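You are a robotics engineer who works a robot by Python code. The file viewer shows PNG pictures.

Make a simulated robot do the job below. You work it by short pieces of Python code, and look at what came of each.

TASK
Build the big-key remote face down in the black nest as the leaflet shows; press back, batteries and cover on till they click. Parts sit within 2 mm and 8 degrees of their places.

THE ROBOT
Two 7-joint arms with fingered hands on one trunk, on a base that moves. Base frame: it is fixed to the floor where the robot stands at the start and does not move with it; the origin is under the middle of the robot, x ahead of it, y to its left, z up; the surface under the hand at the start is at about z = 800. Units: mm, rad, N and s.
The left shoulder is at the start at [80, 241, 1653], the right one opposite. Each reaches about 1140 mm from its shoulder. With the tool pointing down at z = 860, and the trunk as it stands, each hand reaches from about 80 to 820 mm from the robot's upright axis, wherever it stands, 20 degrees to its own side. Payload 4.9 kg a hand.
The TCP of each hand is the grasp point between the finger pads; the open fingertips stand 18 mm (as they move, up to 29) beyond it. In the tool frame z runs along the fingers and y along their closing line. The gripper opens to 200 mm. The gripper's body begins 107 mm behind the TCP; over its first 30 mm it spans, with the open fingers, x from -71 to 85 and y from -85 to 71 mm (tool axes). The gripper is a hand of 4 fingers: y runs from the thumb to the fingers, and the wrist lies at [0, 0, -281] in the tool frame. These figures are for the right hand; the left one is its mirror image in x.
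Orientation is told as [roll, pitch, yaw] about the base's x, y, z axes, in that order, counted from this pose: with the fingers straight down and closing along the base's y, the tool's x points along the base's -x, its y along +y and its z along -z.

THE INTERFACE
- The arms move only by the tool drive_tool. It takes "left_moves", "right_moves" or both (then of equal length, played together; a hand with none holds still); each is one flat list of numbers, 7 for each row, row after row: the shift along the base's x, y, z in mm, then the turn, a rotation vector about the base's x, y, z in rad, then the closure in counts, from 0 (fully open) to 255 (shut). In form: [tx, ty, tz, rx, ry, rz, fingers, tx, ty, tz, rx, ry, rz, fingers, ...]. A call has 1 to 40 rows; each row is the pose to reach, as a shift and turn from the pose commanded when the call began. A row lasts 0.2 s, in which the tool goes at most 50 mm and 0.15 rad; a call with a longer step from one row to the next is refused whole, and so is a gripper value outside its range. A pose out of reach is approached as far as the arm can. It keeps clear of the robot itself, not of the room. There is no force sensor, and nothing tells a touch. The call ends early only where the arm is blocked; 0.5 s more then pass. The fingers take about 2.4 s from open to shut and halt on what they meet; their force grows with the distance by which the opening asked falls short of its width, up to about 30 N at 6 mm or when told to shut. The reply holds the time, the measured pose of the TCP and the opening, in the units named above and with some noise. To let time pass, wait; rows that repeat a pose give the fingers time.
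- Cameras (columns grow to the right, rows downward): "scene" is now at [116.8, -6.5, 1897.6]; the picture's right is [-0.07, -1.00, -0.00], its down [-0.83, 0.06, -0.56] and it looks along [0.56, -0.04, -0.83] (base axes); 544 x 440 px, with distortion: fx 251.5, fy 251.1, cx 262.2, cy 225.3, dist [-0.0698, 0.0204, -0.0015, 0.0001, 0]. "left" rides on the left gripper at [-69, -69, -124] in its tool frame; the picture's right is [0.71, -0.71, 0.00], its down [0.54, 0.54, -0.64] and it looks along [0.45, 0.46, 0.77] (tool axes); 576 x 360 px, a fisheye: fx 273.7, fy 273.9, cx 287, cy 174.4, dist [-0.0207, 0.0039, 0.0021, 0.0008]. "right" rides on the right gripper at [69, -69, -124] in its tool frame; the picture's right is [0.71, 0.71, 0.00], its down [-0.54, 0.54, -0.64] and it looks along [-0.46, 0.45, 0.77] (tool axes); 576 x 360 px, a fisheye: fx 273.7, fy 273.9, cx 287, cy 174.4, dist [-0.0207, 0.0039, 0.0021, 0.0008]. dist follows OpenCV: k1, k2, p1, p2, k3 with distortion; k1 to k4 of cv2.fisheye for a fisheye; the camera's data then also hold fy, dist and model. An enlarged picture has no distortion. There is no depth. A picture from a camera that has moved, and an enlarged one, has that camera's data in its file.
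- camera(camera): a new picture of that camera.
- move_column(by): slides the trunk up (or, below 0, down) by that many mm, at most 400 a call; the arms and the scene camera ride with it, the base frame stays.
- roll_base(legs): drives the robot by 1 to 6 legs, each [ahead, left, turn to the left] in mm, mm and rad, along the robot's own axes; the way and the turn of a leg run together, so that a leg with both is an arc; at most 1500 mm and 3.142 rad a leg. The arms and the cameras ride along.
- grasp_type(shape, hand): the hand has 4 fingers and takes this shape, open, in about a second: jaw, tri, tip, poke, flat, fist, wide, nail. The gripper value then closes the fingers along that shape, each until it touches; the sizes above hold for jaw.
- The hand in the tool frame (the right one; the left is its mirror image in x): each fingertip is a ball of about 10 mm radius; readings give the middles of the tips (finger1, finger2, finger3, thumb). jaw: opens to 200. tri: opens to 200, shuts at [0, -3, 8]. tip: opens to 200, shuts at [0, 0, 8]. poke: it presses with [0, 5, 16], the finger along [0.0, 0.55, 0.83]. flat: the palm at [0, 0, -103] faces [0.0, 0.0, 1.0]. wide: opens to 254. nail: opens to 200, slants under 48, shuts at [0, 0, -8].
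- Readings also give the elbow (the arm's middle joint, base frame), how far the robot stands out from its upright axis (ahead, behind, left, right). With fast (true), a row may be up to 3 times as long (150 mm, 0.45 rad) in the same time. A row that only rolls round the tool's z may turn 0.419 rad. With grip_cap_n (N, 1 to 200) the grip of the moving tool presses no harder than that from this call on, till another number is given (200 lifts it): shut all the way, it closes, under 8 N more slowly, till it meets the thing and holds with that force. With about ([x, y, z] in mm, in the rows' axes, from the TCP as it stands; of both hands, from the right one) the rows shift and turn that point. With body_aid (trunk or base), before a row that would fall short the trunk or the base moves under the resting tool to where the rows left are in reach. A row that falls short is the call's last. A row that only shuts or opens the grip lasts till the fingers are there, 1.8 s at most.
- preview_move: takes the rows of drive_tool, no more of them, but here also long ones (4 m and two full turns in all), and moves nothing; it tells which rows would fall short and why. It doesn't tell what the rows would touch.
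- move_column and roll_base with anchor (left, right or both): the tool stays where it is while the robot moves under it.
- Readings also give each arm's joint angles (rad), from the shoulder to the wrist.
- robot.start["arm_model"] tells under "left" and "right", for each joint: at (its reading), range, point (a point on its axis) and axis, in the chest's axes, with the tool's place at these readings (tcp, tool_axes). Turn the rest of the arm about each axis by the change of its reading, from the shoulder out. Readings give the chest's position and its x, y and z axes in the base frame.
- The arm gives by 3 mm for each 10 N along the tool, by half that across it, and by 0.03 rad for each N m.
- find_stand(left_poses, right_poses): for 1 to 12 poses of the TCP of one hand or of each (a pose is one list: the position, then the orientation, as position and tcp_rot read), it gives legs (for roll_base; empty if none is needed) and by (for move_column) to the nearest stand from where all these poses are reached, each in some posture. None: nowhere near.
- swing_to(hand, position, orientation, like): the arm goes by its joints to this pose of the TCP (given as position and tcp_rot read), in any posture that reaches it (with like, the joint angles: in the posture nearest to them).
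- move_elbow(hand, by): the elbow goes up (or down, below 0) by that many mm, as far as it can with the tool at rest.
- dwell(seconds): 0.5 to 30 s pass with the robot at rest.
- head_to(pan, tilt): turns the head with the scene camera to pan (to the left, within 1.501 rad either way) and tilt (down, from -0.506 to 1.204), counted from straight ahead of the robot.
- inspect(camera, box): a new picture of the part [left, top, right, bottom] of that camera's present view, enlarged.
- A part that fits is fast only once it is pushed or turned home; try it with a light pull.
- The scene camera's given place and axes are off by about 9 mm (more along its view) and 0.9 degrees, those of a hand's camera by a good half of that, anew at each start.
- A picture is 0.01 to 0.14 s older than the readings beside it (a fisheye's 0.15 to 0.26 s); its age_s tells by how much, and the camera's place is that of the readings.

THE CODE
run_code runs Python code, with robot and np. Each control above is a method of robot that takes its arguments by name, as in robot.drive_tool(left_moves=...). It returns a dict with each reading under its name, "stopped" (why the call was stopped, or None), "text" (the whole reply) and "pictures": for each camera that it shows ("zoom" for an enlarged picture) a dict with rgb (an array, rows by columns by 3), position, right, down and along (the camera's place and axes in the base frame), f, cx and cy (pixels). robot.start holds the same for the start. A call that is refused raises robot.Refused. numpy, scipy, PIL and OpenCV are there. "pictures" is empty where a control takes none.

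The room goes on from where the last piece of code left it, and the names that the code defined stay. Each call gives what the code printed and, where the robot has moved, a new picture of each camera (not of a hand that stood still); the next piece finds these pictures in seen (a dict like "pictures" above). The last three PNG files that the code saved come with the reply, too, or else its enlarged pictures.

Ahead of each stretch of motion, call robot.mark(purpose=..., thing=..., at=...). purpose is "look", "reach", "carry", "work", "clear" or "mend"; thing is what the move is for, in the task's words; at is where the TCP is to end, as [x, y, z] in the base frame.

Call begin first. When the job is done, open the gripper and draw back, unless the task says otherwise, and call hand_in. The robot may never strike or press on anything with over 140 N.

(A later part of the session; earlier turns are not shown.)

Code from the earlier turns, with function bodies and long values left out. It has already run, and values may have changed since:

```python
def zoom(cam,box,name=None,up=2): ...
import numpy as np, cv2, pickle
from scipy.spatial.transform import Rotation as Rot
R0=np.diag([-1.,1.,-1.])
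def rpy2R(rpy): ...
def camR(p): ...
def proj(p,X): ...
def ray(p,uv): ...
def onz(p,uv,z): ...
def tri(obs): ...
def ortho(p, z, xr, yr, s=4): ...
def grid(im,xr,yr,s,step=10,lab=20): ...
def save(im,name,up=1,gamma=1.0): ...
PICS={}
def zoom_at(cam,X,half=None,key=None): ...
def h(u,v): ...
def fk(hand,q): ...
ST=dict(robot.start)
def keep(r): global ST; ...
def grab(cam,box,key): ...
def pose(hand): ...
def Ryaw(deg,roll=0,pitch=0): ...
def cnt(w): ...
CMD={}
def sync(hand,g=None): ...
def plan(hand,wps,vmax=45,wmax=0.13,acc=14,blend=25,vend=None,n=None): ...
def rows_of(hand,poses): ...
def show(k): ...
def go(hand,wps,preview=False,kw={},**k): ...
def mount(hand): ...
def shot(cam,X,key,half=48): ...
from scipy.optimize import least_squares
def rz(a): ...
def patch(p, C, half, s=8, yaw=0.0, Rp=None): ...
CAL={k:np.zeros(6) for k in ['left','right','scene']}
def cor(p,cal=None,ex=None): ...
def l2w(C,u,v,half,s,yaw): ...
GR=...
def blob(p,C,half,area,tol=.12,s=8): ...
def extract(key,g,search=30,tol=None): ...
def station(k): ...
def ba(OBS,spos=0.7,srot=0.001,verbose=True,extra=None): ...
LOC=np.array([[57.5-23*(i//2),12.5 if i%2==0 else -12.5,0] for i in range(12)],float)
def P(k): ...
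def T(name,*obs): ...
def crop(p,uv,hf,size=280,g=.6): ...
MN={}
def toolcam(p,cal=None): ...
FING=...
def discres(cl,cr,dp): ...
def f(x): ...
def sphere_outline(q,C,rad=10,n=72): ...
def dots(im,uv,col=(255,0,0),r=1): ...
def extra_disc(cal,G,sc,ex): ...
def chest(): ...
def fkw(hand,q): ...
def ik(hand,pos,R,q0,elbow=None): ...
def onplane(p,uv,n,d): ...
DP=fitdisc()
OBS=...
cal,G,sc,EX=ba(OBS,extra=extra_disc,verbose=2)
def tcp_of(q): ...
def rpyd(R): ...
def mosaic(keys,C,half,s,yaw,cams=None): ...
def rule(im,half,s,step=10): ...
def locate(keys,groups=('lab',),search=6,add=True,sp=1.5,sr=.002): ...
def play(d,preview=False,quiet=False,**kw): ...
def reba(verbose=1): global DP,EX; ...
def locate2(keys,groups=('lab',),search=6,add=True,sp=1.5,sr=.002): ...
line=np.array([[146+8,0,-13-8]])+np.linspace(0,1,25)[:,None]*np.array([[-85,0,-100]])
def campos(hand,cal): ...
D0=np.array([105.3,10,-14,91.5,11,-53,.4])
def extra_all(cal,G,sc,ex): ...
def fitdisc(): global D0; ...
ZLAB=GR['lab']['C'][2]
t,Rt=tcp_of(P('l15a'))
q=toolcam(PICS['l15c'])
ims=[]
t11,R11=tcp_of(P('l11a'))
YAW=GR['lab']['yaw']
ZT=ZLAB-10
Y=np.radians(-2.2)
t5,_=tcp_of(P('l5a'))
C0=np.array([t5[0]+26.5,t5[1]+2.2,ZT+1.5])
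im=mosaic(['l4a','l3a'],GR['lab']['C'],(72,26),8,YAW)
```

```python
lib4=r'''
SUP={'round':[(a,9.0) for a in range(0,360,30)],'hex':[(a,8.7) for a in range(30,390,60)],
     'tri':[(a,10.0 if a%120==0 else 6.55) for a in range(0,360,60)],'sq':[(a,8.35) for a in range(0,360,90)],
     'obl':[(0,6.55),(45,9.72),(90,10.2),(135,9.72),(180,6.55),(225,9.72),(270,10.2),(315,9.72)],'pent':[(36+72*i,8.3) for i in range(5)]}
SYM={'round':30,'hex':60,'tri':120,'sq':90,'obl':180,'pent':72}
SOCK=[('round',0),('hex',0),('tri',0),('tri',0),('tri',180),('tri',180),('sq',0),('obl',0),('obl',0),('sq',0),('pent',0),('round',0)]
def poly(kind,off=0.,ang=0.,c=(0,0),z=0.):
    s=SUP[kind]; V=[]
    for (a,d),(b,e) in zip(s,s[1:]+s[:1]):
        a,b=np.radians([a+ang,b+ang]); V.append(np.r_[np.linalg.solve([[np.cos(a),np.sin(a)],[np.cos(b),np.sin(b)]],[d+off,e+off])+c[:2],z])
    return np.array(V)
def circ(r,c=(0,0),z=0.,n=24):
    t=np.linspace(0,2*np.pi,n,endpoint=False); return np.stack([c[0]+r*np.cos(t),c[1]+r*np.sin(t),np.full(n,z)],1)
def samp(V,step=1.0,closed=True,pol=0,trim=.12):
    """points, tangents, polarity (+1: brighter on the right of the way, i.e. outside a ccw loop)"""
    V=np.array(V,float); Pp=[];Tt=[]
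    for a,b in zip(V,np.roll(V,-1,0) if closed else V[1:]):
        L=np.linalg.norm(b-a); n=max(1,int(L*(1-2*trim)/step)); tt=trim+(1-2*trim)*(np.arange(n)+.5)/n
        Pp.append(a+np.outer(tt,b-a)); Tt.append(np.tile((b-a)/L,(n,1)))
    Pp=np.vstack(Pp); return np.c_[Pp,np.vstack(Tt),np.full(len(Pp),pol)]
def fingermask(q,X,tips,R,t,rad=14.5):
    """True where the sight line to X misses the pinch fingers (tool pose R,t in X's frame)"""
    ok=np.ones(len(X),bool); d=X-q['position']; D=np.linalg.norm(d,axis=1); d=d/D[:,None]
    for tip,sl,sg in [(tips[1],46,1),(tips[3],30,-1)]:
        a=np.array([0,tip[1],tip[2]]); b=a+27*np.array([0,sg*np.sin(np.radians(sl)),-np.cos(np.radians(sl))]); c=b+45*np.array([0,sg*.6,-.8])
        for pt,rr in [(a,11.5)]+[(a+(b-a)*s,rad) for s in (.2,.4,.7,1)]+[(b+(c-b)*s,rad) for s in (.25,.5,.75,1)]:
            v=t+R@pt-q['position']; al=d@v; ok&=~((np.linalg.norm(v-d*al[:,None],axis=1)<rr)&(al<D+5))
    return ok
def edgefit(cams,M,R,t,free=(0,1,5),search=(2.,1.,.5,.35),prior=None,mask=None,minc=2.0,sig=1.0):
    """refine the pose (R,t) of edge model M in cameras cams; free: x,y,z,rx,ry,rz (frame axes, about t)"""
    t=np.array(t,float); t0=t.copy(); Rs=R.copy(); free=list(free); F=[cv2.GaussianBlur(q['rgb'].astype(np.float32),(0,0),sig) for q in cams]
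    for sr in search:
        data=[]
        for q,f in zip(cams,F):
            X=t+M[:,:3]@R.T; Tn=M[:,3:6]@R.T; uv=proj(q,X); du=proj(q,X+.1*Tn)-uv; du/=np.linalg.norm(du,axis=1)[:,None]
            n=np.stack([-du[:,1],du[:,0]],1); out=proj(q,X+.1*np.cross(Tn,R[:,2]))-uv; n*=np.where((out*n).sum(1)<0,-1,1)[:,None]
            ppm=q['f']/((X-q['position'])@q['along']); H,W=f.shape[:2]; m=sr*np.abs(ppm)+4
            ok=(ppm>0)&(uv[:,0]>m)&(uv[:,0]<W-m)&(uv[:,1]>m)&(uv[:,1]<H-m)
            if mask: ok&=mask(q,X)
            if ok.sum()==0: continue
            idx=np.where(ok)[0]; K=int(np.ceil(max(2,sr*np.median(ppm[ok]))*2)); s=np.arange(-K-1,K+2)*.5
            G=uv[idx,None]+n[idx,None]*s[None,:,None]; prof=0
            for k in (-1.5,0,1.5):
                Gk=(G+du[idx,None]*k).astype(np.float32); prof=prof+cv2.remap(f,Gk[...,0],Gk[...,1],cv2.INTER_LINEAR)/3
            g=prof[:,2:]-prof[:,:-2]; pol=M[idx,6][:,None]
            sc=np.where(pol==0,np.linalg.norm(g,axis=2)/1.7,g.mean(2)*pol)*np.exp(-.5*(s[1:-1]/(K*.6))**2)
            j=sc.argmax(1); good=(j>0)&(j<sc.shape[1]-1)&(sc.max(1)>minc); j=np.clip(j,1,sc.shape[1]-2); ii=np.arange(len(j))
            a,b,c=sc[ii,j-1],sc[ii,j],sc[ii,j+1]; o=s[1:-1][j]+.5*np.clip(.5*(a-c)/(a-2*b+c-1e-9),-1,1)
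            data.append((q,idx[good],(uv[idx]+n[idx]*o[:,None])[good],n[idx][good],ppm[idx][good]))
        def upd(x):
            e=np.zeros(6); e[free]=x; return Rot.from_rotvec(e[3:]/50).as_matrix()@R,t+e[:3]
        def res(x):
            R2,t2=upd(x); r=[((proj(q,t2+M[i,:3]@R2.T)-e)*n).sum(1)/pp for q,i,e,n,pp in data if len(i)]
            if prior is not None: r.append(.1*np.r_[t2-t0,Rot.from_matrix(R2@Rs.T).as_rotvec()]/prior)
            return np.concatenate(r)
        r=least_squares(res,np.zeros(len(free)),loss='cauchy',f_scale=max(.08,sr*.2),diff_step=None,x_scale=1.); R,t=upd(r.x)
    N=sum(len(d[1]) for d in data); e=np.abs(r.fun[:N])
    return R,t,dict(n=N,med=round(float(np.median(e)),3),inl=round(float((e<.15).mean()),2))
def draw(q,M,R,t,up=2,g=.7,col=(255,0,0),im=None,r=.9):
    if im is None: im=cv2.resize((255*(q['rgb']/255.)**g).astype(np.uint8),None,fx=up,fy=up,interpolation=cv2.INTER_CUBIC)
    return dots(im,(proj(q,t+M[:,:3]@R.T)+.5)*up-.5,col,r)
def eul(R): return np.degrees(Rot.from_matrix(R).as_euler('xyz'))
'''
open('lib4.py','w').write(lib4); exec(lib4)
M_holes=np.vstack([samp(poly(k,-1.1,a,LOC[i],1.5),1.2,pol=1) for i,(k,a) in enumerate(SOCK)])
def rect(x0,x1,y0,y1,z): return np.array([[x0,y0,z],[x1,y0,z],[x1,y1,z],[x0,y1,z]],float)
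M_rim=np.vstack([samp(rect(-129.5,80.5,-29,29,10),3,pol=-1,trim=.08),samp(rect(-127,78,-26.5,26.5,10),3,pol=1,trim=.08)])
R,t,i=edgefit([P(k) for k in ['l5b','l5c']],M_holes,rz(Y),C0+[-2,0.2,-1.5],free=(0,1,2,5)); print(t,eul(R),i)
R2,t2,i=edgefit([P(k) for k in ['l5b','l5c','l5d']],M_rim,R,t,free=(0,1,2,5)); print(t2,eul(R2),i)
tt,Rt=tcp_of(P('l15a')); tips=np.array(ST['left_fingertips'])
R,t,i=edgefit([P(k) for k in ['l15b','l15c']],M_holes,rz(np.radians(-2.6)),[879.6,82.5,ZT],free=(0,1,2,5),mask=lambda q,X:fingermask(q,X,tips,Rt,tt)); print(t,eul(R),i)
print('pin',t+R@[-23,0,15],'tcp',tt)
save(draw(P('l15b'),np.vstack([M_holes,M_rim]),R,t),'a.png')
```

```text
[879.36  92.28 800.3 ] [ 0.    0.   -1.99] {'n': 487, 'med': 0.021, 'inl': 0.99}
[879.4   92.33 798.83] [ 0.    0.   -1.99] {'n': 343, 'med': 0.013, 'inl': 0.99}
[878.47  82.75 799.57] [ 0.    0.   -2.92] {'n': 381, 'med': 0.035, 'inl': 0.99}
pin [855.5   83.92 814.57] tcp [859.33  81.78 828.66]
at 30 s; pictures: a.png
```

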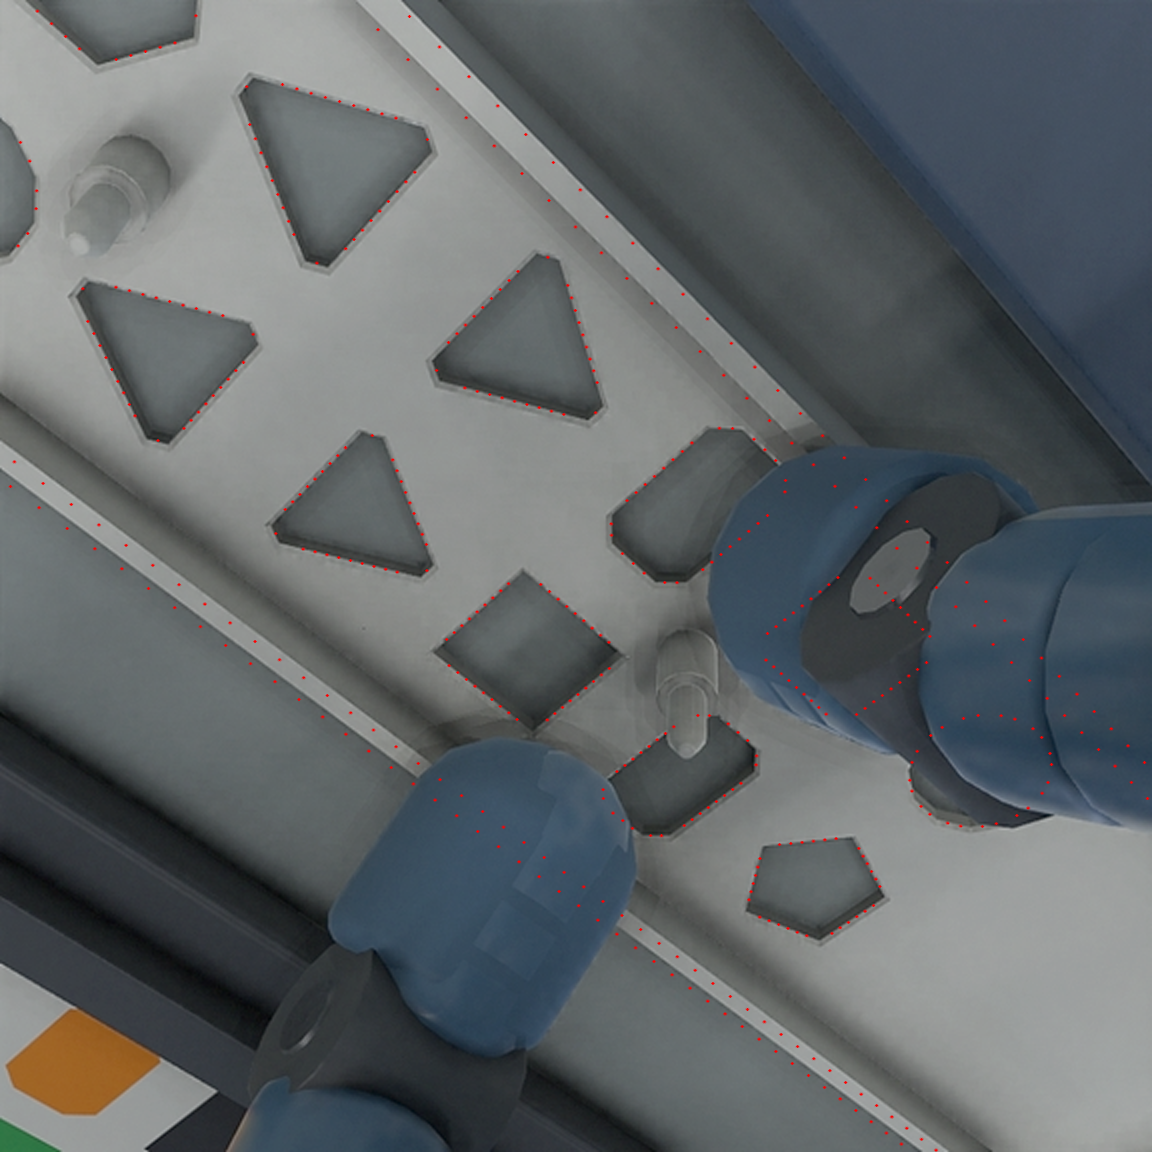

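```python
M_rim=np.vstack([samp(rect(-129.5,80.5,-29,29,8.53),3,pol=-1,trim=.08),samp(rect(-127,78,-26.5,26.5,8.53),3,pol=1,trim=.08)])
robot.mark(purpose='mend',thing='front shell',at=[855,83,822])
p0,Rc,_=CMD['left']; tg=np.array([855.3,83.2,822.2])
pl=[(p0+[-1.3,.7,0],Rc,cnt(11)),(p0+[-2.8,1.5,-.5],Rc,cnt(11)),(tg+[0,0,5],Rc,cnt(11)),(tg+[0,0,2.5],Rc,cnt(11)),(tg+[0,0,.7],Rc,cnt(11)),(tg,Rc,cnt(11)),(tg,Rc,255),(tg,Rc,255),(tg,Rc,255)]
r=play({'left':pl},grip_cap_n=9)
shot('left',[905,170,808],'l16a',70); shot('left',[880,85,803],'l16b',85); grab('left',[220,100,340,220],'l16c')
tt,Rt=locate(['l16a']); tips=np.array(ST['left_fingertips'])
Rs,ts,i=edgefit([P(k) for k in ['l16b']],np.vstack([M_holes,M_rim]),R,t,free=(0,1,2,3,4,5),mask=lambda q,X:fingermask(q,X,tips,Rt,tt)); print(ts,eul(Rs),i)
print('pin',ts+Rs@[-23,0,15])
save(draw(P('l16b'),np.vstack([M_holes,M_rim]),Rs,ts),'a.png')
```

```text
left t 32.9 pos [854.4  81.8 821.8] err [-0.9 -1.4 -0.4] rpy [-0.06 -0.06 -1.89] rerr [-0.06 -0.06  0.11] w 11.6 q [-1.669, 0.784, 2.073, 1.749, -0.682, -1.36, 1.141] chestz 1552.1
  tips [[-119.9, -0.1, 5.5], [-0.8, 9.2, 4.5], [117.8, 0.0, 6.0], [-0.6, -10.2, 4.7]]
n 7 rms 0.5422486694115861 ex [ 0.73 -0.38 -0.48] [ 0.05 -0.01 -0.14] tcp [855.77  82.36 821.57] [ 0.17  0.09 -1.96] cmd [855.3  83.2 822.2]
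[878.81  81.95 799.91] [ 0.79 -0.09 -3.18] {'n': 318, 'med': 0.022, 'inl': 0.99}
pin [855.81  83.02 814.87]
at 33 s; pictures: scene, left, a.png
```

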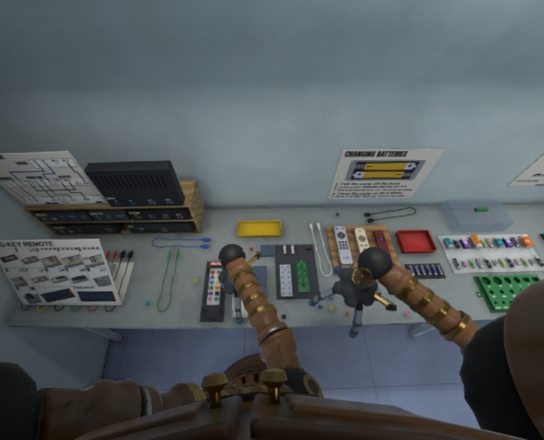

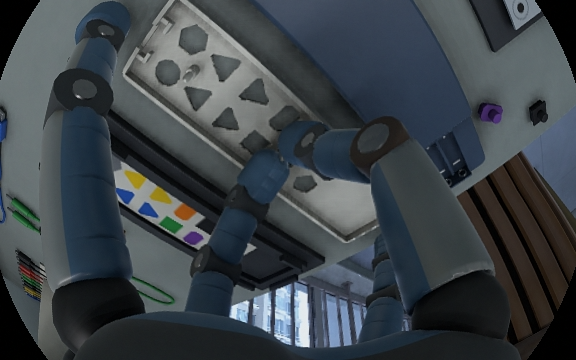

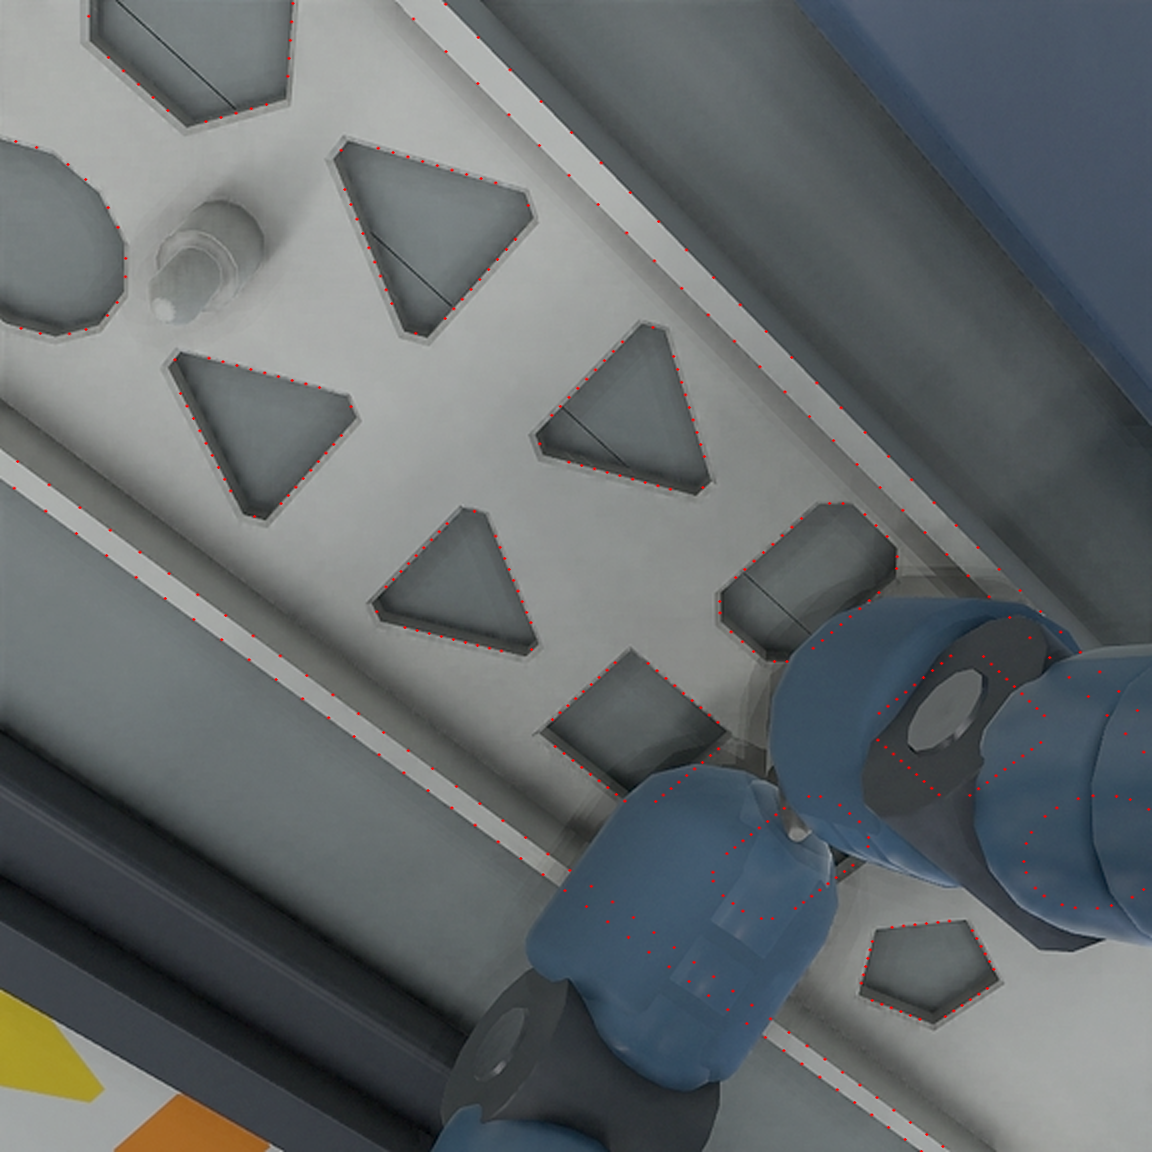

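```python
robot.mark(purpose='carry',thing='front shell',at=[856,86,858])
p0,Rc,_=CMD['left']
pl=plan('left',[(p0+[0,2,36],None,255)],vmax=10,acc=3)
r=play({'left':pl},grip_cap_n=4)
shot('left',[905,170,808],'l17a',70); shot('left',[880,85,835],'l17b',85); grab('left',[220,100,340,220],'l17c')
tt2,Rt2=locate(['l17a']); tips=np.array(ST['left_fingertips'])
Rs2,ts2,i=edgefit([P(k) for k in ['l17b']],np.vstack([M_holes,M_rim]),Rs,ts+tt2-tt,free=(0,1,2,3,4,5),mask=lambda q,X:fingermask(q,X,tips,Rt2,tt2)); print(ts2,eul(Rs2),i)
save(draw(P('l17b'),np.vstack([M_holes,M_rim]),Rs2,ts2),'a.png')
```

```text
left t 34.8 pos [855.   83.9 856.8] err [-0.3 -1.3 -1.4] rpy [ 0.17  0.   -2.01] rerr [ 0.17 -0.01 -0.01] w 0.0 q [-1.682, 0.801, 2.049, 1.833, -0.7, -1.428, 1.122] chestz 1553.5
  tips [[-136.6, 0.0, -6.8], [-0.3, 8.2, 8.9], [137.4, 0.1, -6.9], [0.4, -7.3, 8.0]]
n 8 rms 0.23955645822616778 ex [ 0.35  0.1  -0.45] [-0.    0.03 -0.03] tcp [855.57  85.33 856.75] [ 0.16  0.06 -1.95] cmd [855.3  85.2 858.2]
[878.53  85.21 833.08] [-3.61  0.65 -2.61] {'n': 63, 'med': 0.027, 'inl': 0.9}
at 35 s; pictures: scene, left, a.png
```

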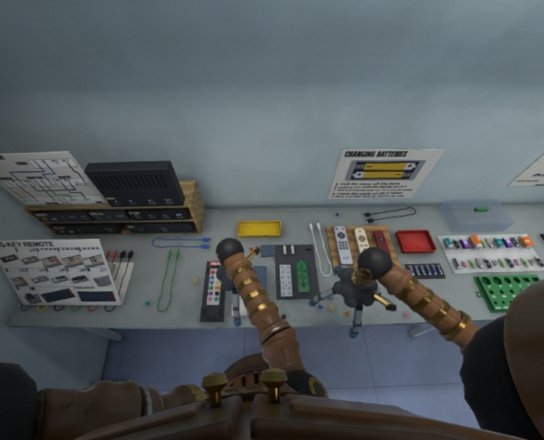

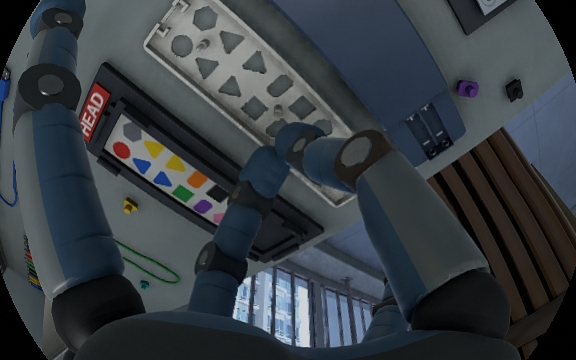

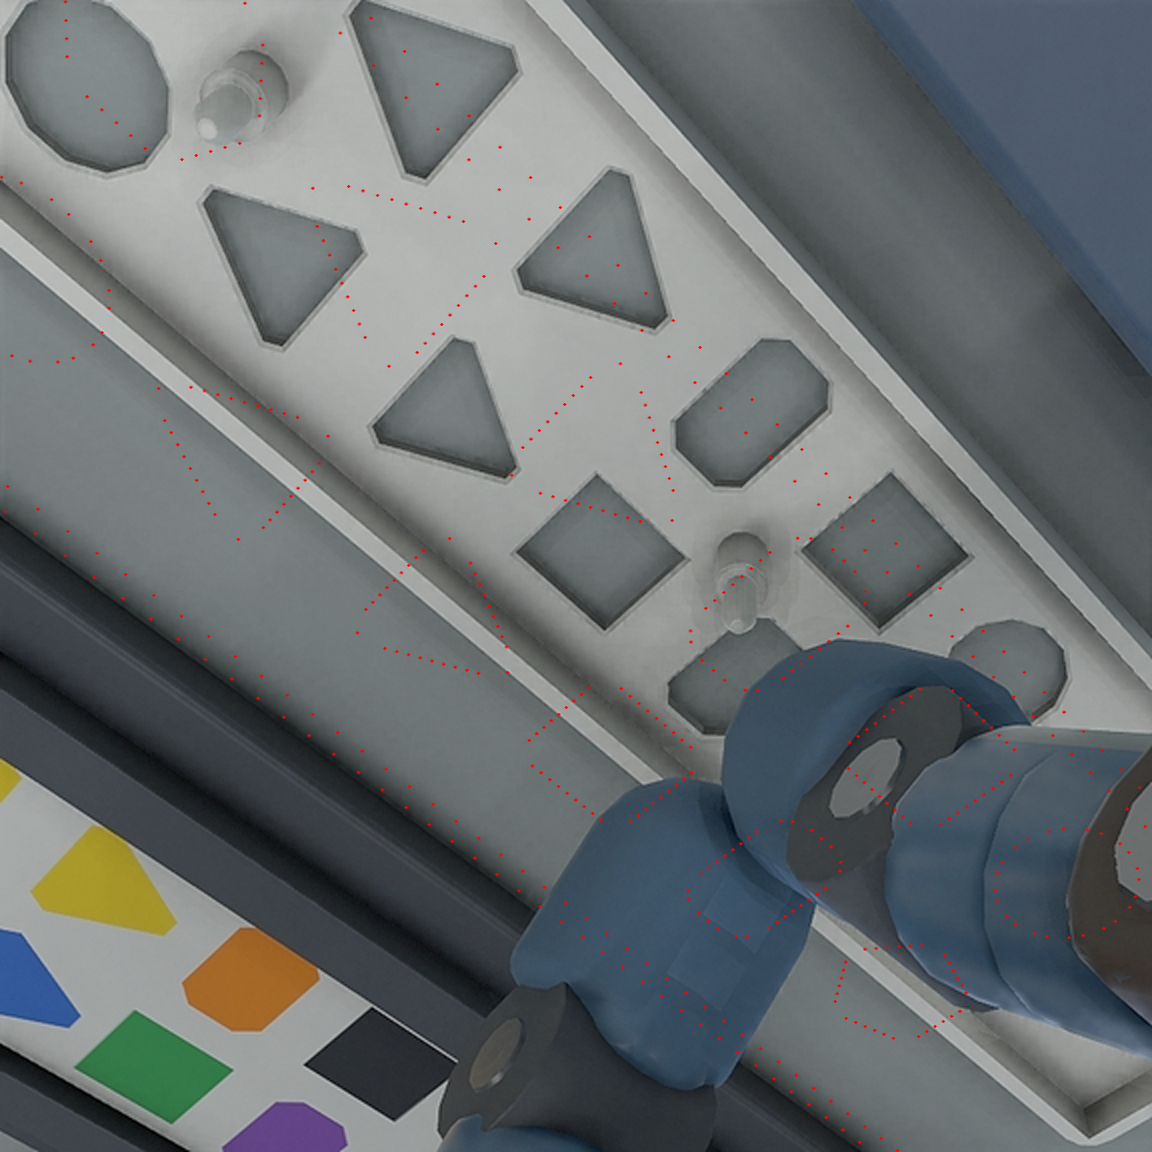

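```python
M_sh=np.vstack([M_holes,M_rim])
Rs,ts,i=edgefit([P('l17b')],M_sh,rz(np.radians(-3.1)),[878.8,82,799.3],free=(0,1,2,5),search=(3,2,1,.5,.3),mask=lambda q,X:fingermask(q,X,tips,Rt2,tt2)); print(ts,eul(Rs),i)
def vert(q,uv,xy):
    d=ray(q,uv)[0]; o=q['position']; s=((xy[:2]-o[:2])@d[:2])/(d[:2]@d[:2]); X=o+s*d; return X[2],np.linalg.norm(X[:2]-xy[:2])
R15,t15,_=edgefit([P('l15b')],M_sh,rz(np.radians(-2.9)),[878.47,82.75,799.57],free=(0,1,2,5),search=(.6,.3)); pin=t15+R15@[-23,0,0]
print('pin tip, shoulder, base over shell bottom',[np.array(vert(P('l15c'),h(*uv),pin))-[t15[2],0] for uv in [(637,568),(638,491),(638,424)]],t15)
save(np.hstack([PICS['l16c']['rgb'],PICS['l17c']['rgb']]),'a.png',1,.6)
Rp=R15@np.array([[0,0,1.],[.7071,-.7071,0],[.7071,.7071,0]]).T
im,ok,A,B=patch(P('l15c'),pin+[0,0,10],(15,10),25,Rp=R15@np.array([[0,0,1.],[.7071,.7071,0],[-.7071,.7071,0]]).T); save(rule((255*(im/255.)**.8).astype(np.uint8),(15,10),25,2),'b.png')
```

```text
[885.21  82.51 799.48] [ 0.    0.   -3.85] {'n': 193, 'med': 0.015, 'inl': 0.99}
pin tip, shoulder, base over shell bottom [array([19.49,  0.14]), array([10.88,  0.15]), array([2.81, 0.11])] [878.49  82.77 799.51]
at 35 s; pictures: a.png, b.png
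```

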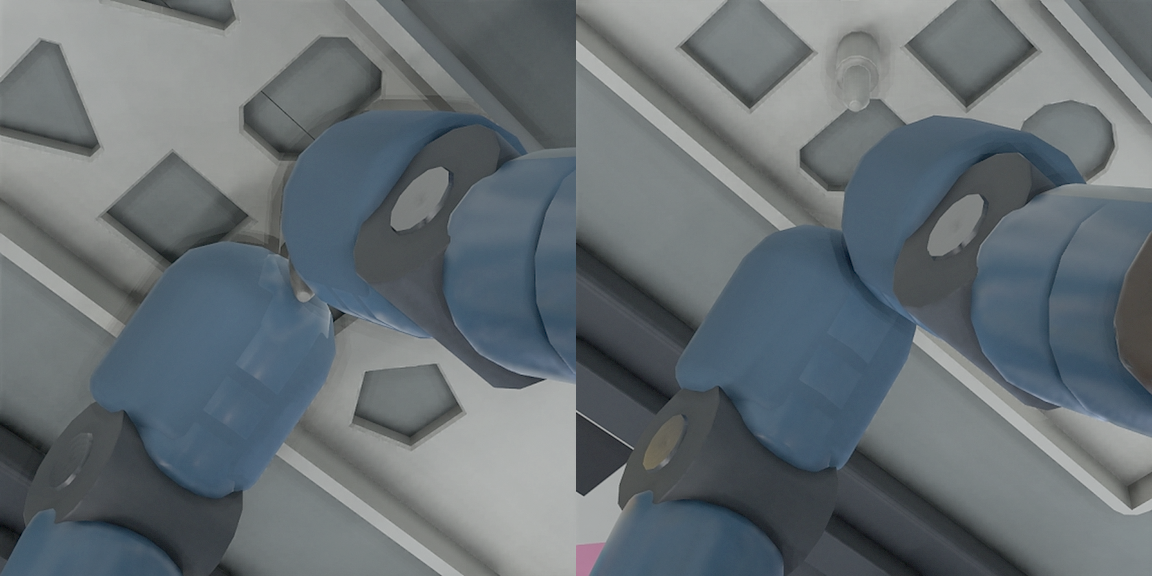

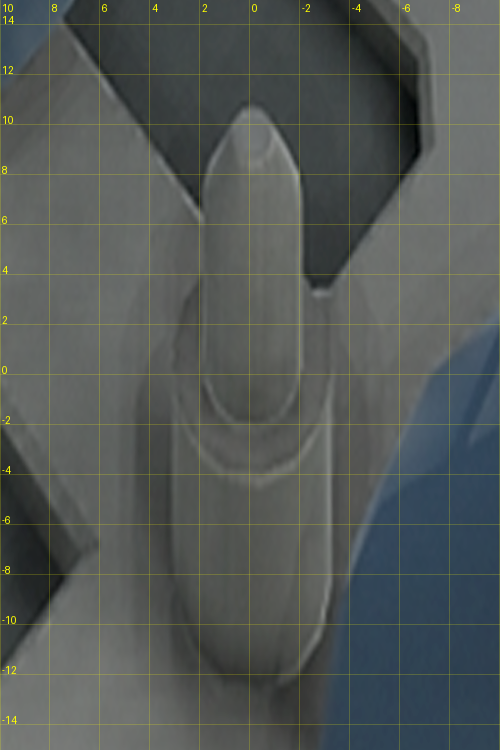

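```python
robot.mark(purpose='mend',thing='front shell',at=[858.5,91,818])
Rg=Ryaw(-3.8); g=cnt(60)
pl=plan('left',[([858.5,86,836],Rg,g)],n=4); pl=[(p,R_,g) for p,R_,_ in pl]
pl+=[(np.array([858.5,y,z]),Rg,g) for y,z in [(86,831),(86.2,827),(86.8,824),(88.8,821.4),(90.6,819),(91.3,818),(91.4,817.8)]]
r=play({'left':pl})
shot('left',[905,170,808],'l18a',70); shot('left',[880,85,803],'l18b',85)
tt,Rt=locate(['l18a']); tips=np.array(ST['left_fingertips'])
for dy in (0,3,6):
    R_,t_,i=edgefit([P('l18b')],M_sh,Rs,ts+[0,dy,0],free=(0,1,2,5),search=(3,2,1,.5,.3),mask=lambda q,X:fingermask(q,X,tips,Rt,tt)); print(t_,eul(R_),i)
im=mosaic(['l18b','l18a'],[tt[0],tt[1],808.1],(70,70),7,np.radians(-3.8)); save(rule(im,(70,70),7),'b.png',1,.7)
```

```text
left t 37.2 pos [857.6  89.6 819.5] err [-0.9 -1.8  1.7] rpy [-0.11 -0.06 -3.67] rerr [-0.12 -0.05  0.13] w 60.5 q [-1.665, 0.759, 2.07, 1.742, -0.66, -1.367, 1.108] chestz 1552.6
  tips [[-145.4, 0.1, -13.2], [-0.8, 39.1, 7.3], [146.2, -0.1, -12.8], [-0.4, -40.1, 7.9]]
n 7 rms 0.5347356166183074 ex [-0.9  -0.37 -0.12] [ 0.07 -0.03 -0.01] tcp [858.03  89.93 819.73] [-0.02 -0.21 -3.8 ] cmd [858.5  91.4 817.8]
[885.86  79.26 800.15] [ 0.    0.   -4.63] {'n': 92, 'med': 0.06, 'inl': 0.73}
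[886.55  87.75 799.97] [ 0.    0.   -5.28] {'n': 434, 'med': 0.029, 'inl': 1.0}
[886.55  87.75 799.97] [ 0.    0.   -5.28] {'n': 434, 'med': 0.03, 'inl': 1.0}
at 37 s; pictures: scene, left, b.png
```

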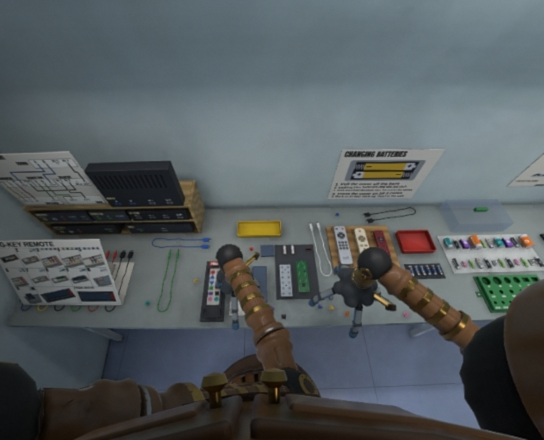

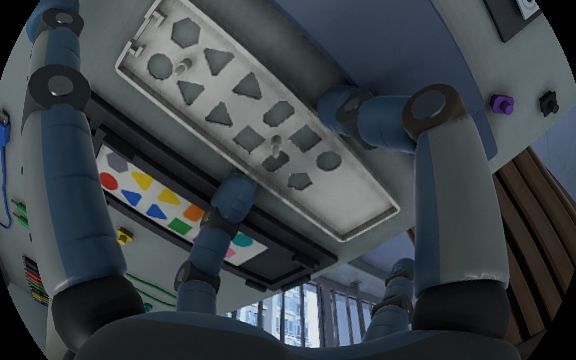

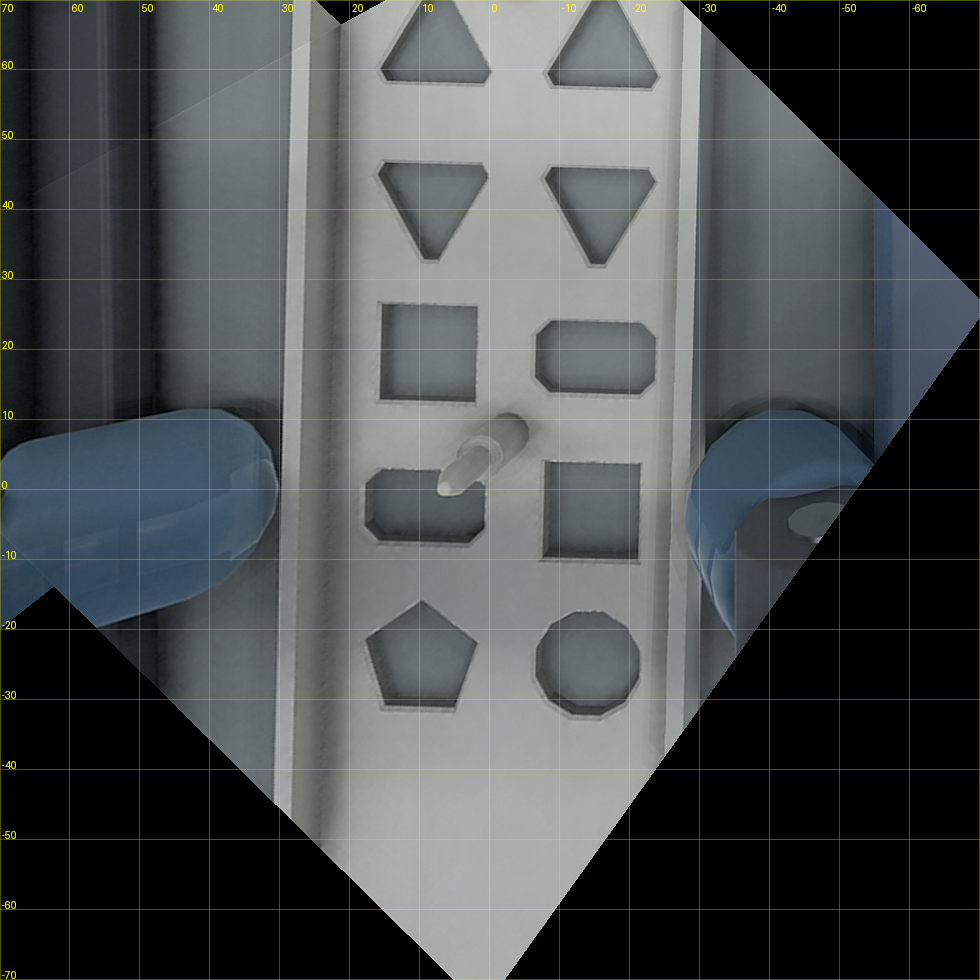

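```python
Rs,ts=R_,t_
robot.mark(purpose='mend',thing='front shell',at=[858.5,91.4,819.7])
p0,Rc,_=CMD['left']; tg=p0+[0,0,1.9]
r=play({'left':[(tg,Rc,cnt(60)),(tg,Rc,255),(tg,Rc,255),(tg,Rc,255)]},grip_cap_n=5)
shot('left',[905,170,808],'l19a',70); shot('left',[880,85,803],'l19b',85)
tt,Rt=locate(['l19a']); tips=np.array(ST['left_fingertips'])
R_,t_,i=edgefit([P('l19b')],M_sh,Rs,ts,free=(0,1,2,3,4,5),search=(3,2,1,.5,.3),mask=lambda q,X:fingermask(q,X,tips,Rt,tt)); print(t_,eul(R_),i)
im=mosaic(['l19b','l19a'],[tt[0],tt[1],808.1],(70,70),7,np.radians(-3.8)); save(rule(im,(70,70),7),'b.png',1,.7)
```

```text
left t 38.5 pos [857.2  91.3 817.7] err [-1.3 -0.1 -2. ] rpy [ 0.   -0.06 -3.67] rerr [-0.   -0.06  0.13] w 52.5 q [-1.667, 0.759, 2.07, 1.744, -0.661, -1.367, 1.108] chestz 1553.0
  tips [[-134.2, -0.7, -5.7], [-0.1, 34.6, 7.0], [136.5, -0.9, -5.7], [-0.2, -34.3, 6.0]]
n 6 rms 0.507309482949699 ex [-0.9   0.06 -0.74] [ 0.05 -0.01  0.01] tcp [858.    91.02 818.77] [ 0.05 -0.14 -3.8 ] cmd [858.5  91.4 819.7]
[886.6   89.37 800.06] [ 0.34 -0.25 -5.23] {'n': 393, 'med': 0.024, 'inl': 0.99}
at 38 s; pictures: scene, left, b.png
```

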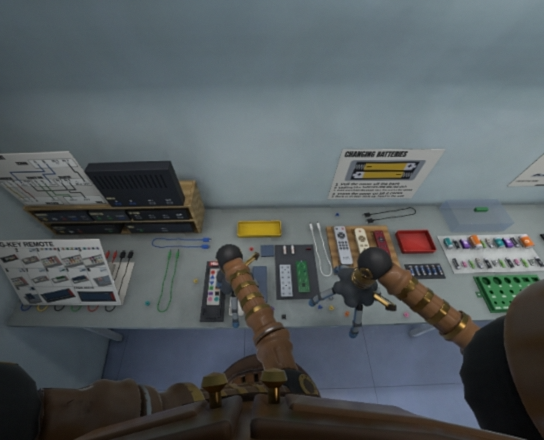

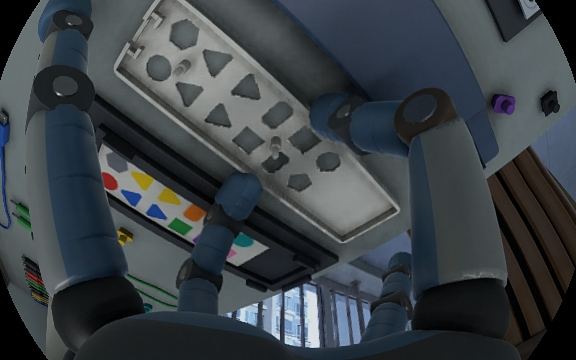

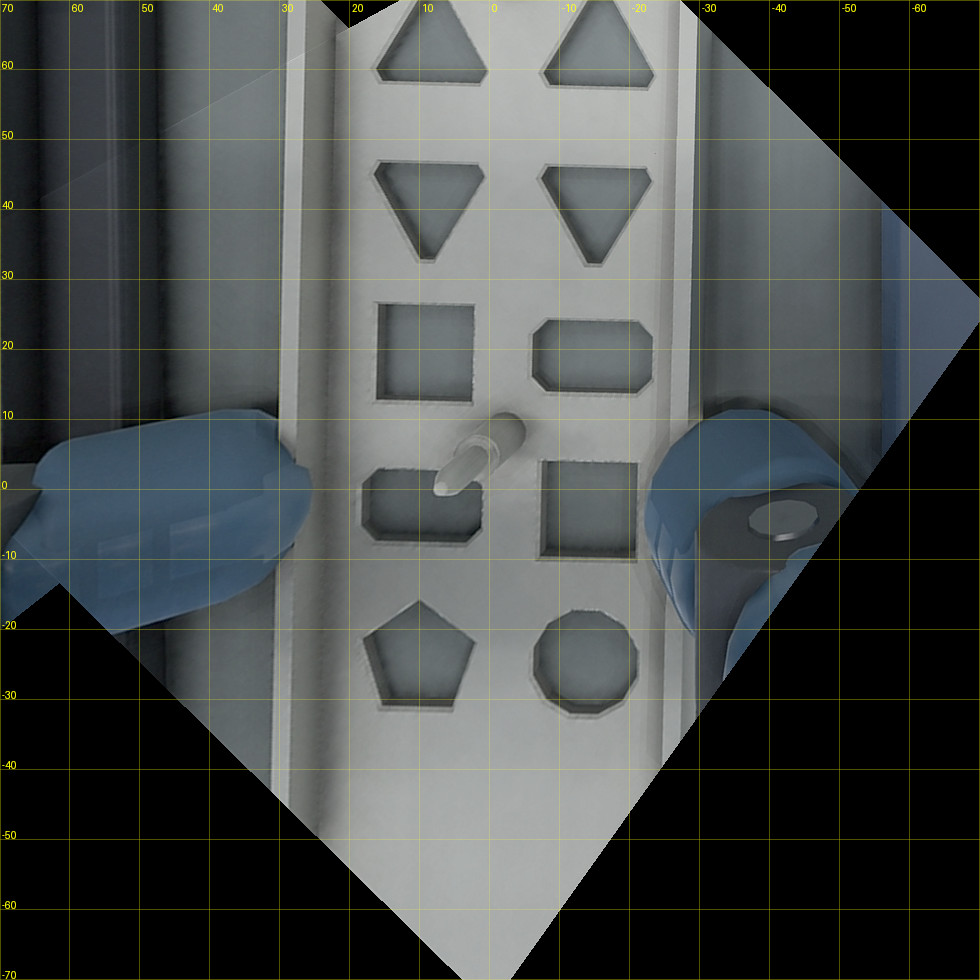

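```python
Rs,ts=R_,t_
robot.mark(purpose='carry',thing='front shell',at=[858.5,91.4,852])
p0,Rc,_=CMD['left']
pl=plan('left',[(p0+[0,0,33],None,255)],vmax=8,acc=4)
r=play({'left':pl})
shot('left',[905,170,808],'l20a',70); shot('left',[880,85,835],'l20b',85)
tt2,Rt2=locate(['l20a']); tips=np.array(ST['left_fingertips'])
R_,t_,i=edgefit([P('l20b')],M_sh,Rs,ts+tt2-tt,free=(0,1,2,3,4,5),search=(3,2,1,.5,.3),mask=lambda q,X:fingermask(q,X,tips,Rt2,tt2)); print(t_,eul(R_),i)
save(draw(P('l20b'),M_sh,R_,t_),'a.png')
```

```text
left t 40.0 pos [857.1  90.3 852.2] err [-1.4 -1.1 -0.5] rpy [ 0.23 -0.11 -3.72] rerr [ 0.22 -0.13  0.08] w 52.0 q [-1.674, 0.789, 2.051, 1.819, -0.688, -1.422, 1.087] chestz 1553.1
  tips [[-121.8, 0.0, 4.8], [-0.1, 34.6, 7.0], [121.3, 0.7, 3.0], [-0.4, -33.8, 8.3]]
n 7 rms 0.25782952296279316 ex [-0.04  0.08 -0.53] [-0.01  0.    0.  ] tcp [858.63  91.76 849.33] [ 0.17 -0.07 -3.74] cmd [858.5  91.4 852.7]
[887.16  90.2  829.86] [ 0.68  0.5  -5.15] {'n': 374, 'med': 0.027, 'inl': 0.98}
at 40 s; pictures: scene, left, a.png
```

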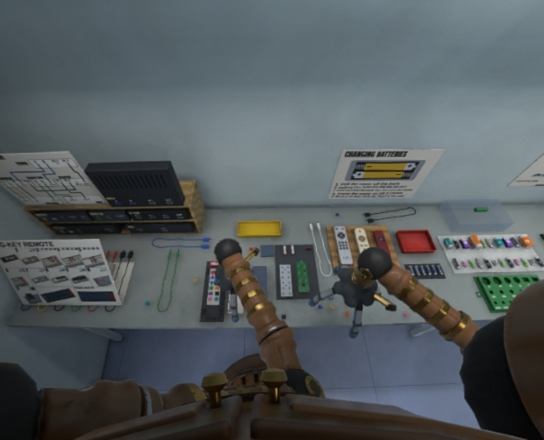

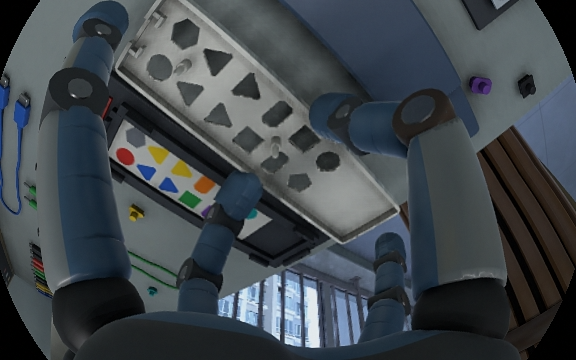

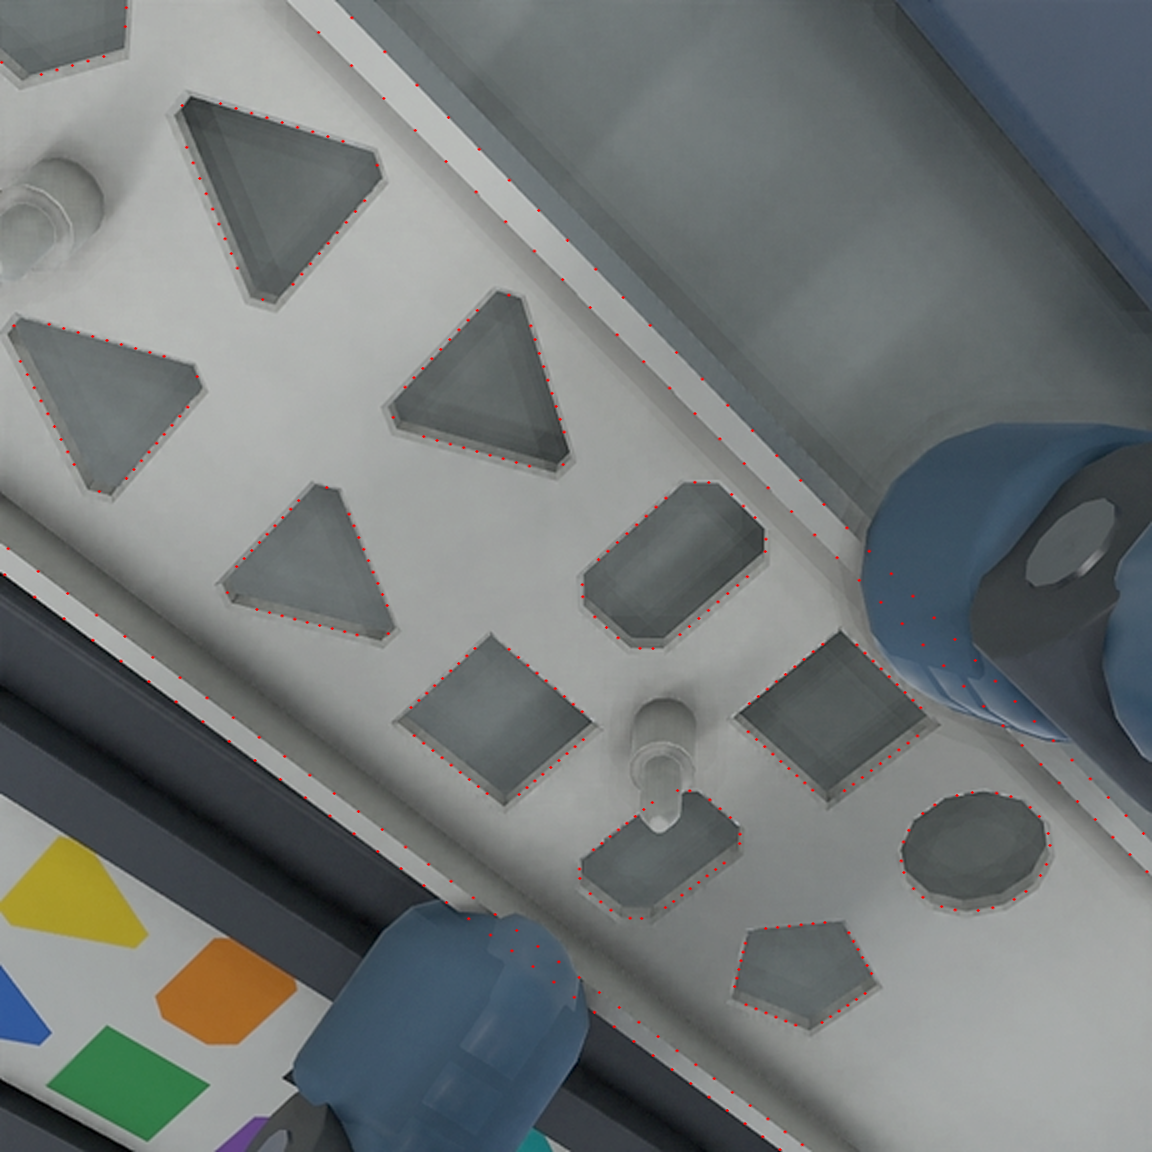

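```python
def inhand(R,t,Rt,tt): return Rt.T@R, Rt.T@(t-tt)
H_sh=inhand(R_,t_,Rt2,tt2); print(H_sh[1],eul(R0@H_sh[0]))
LC=GR['lab']['C']; RN=rz(GR['lab']['yaw'])
def NW(v): return LC+RN@np.array(v,float)     # nest frame: origin label centre
shot('left',NW([-115,0,5]),'l20c',60); shot('left',NW([70,0,5]),'l20d',50)
rows=[]
for z in (5,12):
    rows.append(np.hstack([rule((255*(patch(P(k),NW([-112,0,z]),(28,40),5,YAW)[0]/255.)**.45).astype(np.uint8),(28,40),5) for k in ['l4a','s15','r3b']]))
for z in (5,12):
    rows.append(np.hstack([rule((255*(patch(P(k),NW([68,0,z]),(28,40),5,YAW)[0]/255.)**.45).astype(np.uint8),(28,40),5) for k in ['l20d','s2a','r3b']]))
save(np.vstack(rows),'a.png')
```

```text
[-28.55   0.24  19.51] [ 0.5   0.56 -1.41]
at 40 s; pictures: a.png
```

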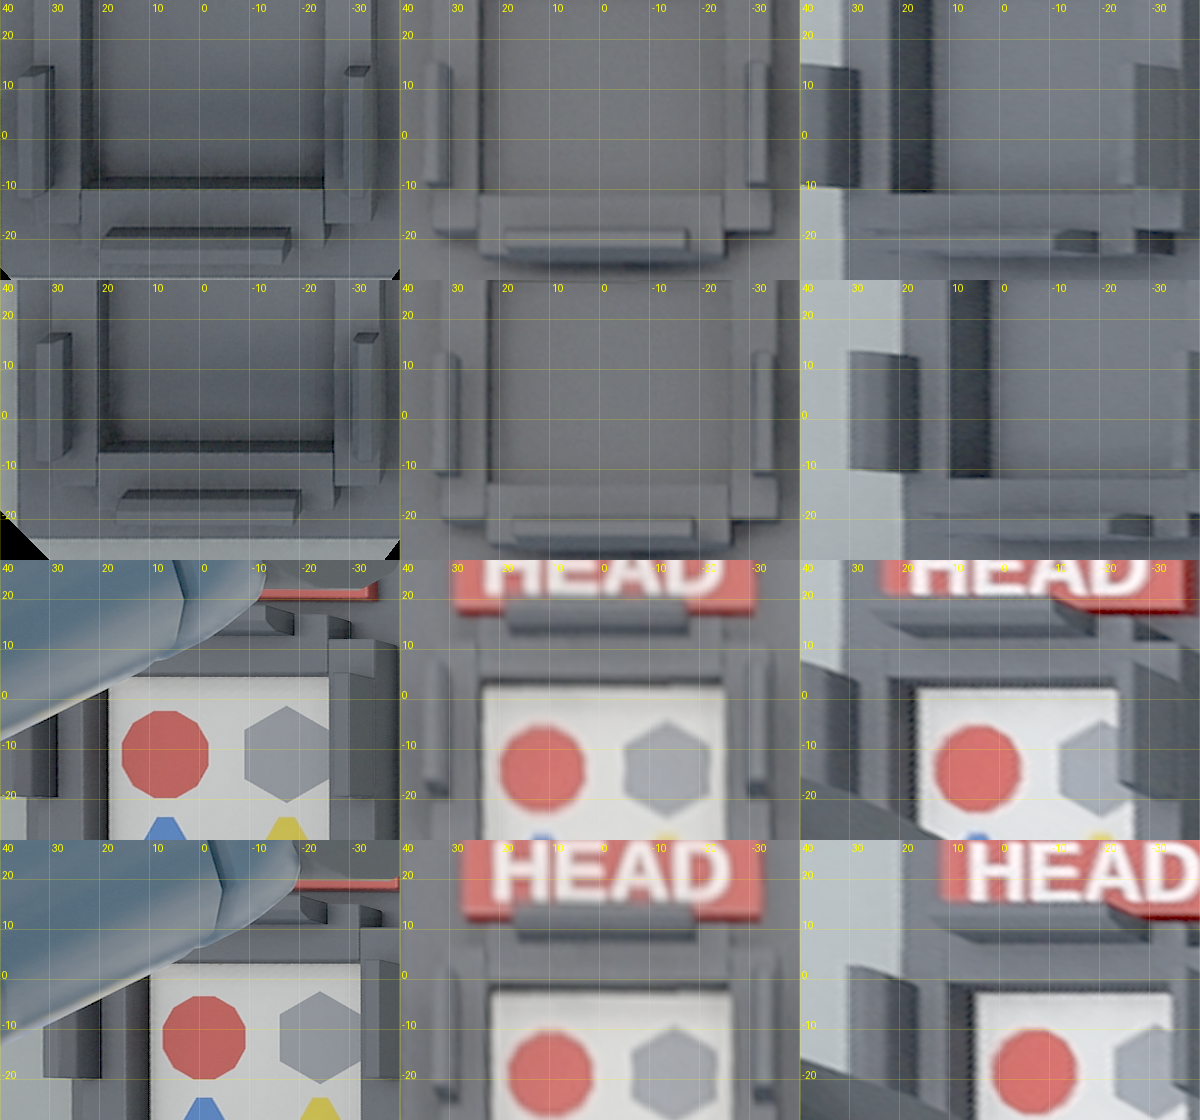

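```python
def soft(pl,hand=None):
    a=pl[-2] if len(pl)>1 else CMD[hand]; b=pl[-1]; rv=Rot.from_matrix(a[1]@b[1].T).as_rotvec()
    return pl[:-1]+[(b[0]+f*(a[0]-b[0]),Rot.from_rotvec(f*rv).as_matrix()@b[1],b[2]) for f in (.15,.03)]+[b]
BIAS={'left':[np.array([-.3,-.2,-.8]),np.zeros(3)],'right':[np.zeros(3),np.zeros(3)]}
def setbias(hand,t,R): BIAS[hand]=[t-CMD[hand][0],Rot.from_matrix(R@CMD[hand][1].T).as_rotvec()]; print('bias',BIAS[hand][0],np.degrees(BIAS[hand][1]))
def cmd_for(hand,t,R): return np.array(t)-BIAS[hand][0], Rot.from_rotvec(-BIAS[hand][1]).as_matrix()@R
def tool_for(H,R,t): Rt=R@H[0].T; return np.array(t)-Rt@H[1],Rt
def nestloc(R,t): return RN.T@(t-LC),eul(RN.T@R)
tg,Rg=cmd_for('left',*tool_for(H_sh,RN,NW([0,0,15]))); print(tg,rpyd(Rg))
robot.mark(purpose='carry',thing='front shell',at=tg.tolist())
pl=soft(plan('left',[(tg+[0,0,8],Rg,255),(tg,Rg,255)],vmax=25,acc=7,blend=8))
r=play({'left':pl})
shot('left',NW([20,0,15]),'l21b',85); shot('left',NW([-110,0,10]),'l21c',55); shot('left',NW([65,0,10]),'l21d',55)
save(PICS['l21b']['rgb'],'a.png',2,.7); save(np.hstack([PICS['l21c']['rgb'],PICS['l21d']['rgb']]),'b.png',1,.5)
```

```text
[856.08 189.42 844.28] [-0.51 -0.55 -1.82]
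left t 42.3 pos [855.8 187.9 843.7] err [-0.28 -1.52 -0.58] rpy [-0.17 -0.57 -1.78] rerr [ 0.34 -0.03  0.04] w 52.0 q [-1.604, 0.691, 2.11, 1.873, -0.569, -1.482, 0.963] chestz 1552.6
  tips [[-121.8, 0.0, 4.8], [-0.1, 34.6, 7.0], [121.3, 0.7, 3.0], [-0.4, -33.8, 8.3]]
at 42 s; pictures: scene, left, a.png, b.png
```

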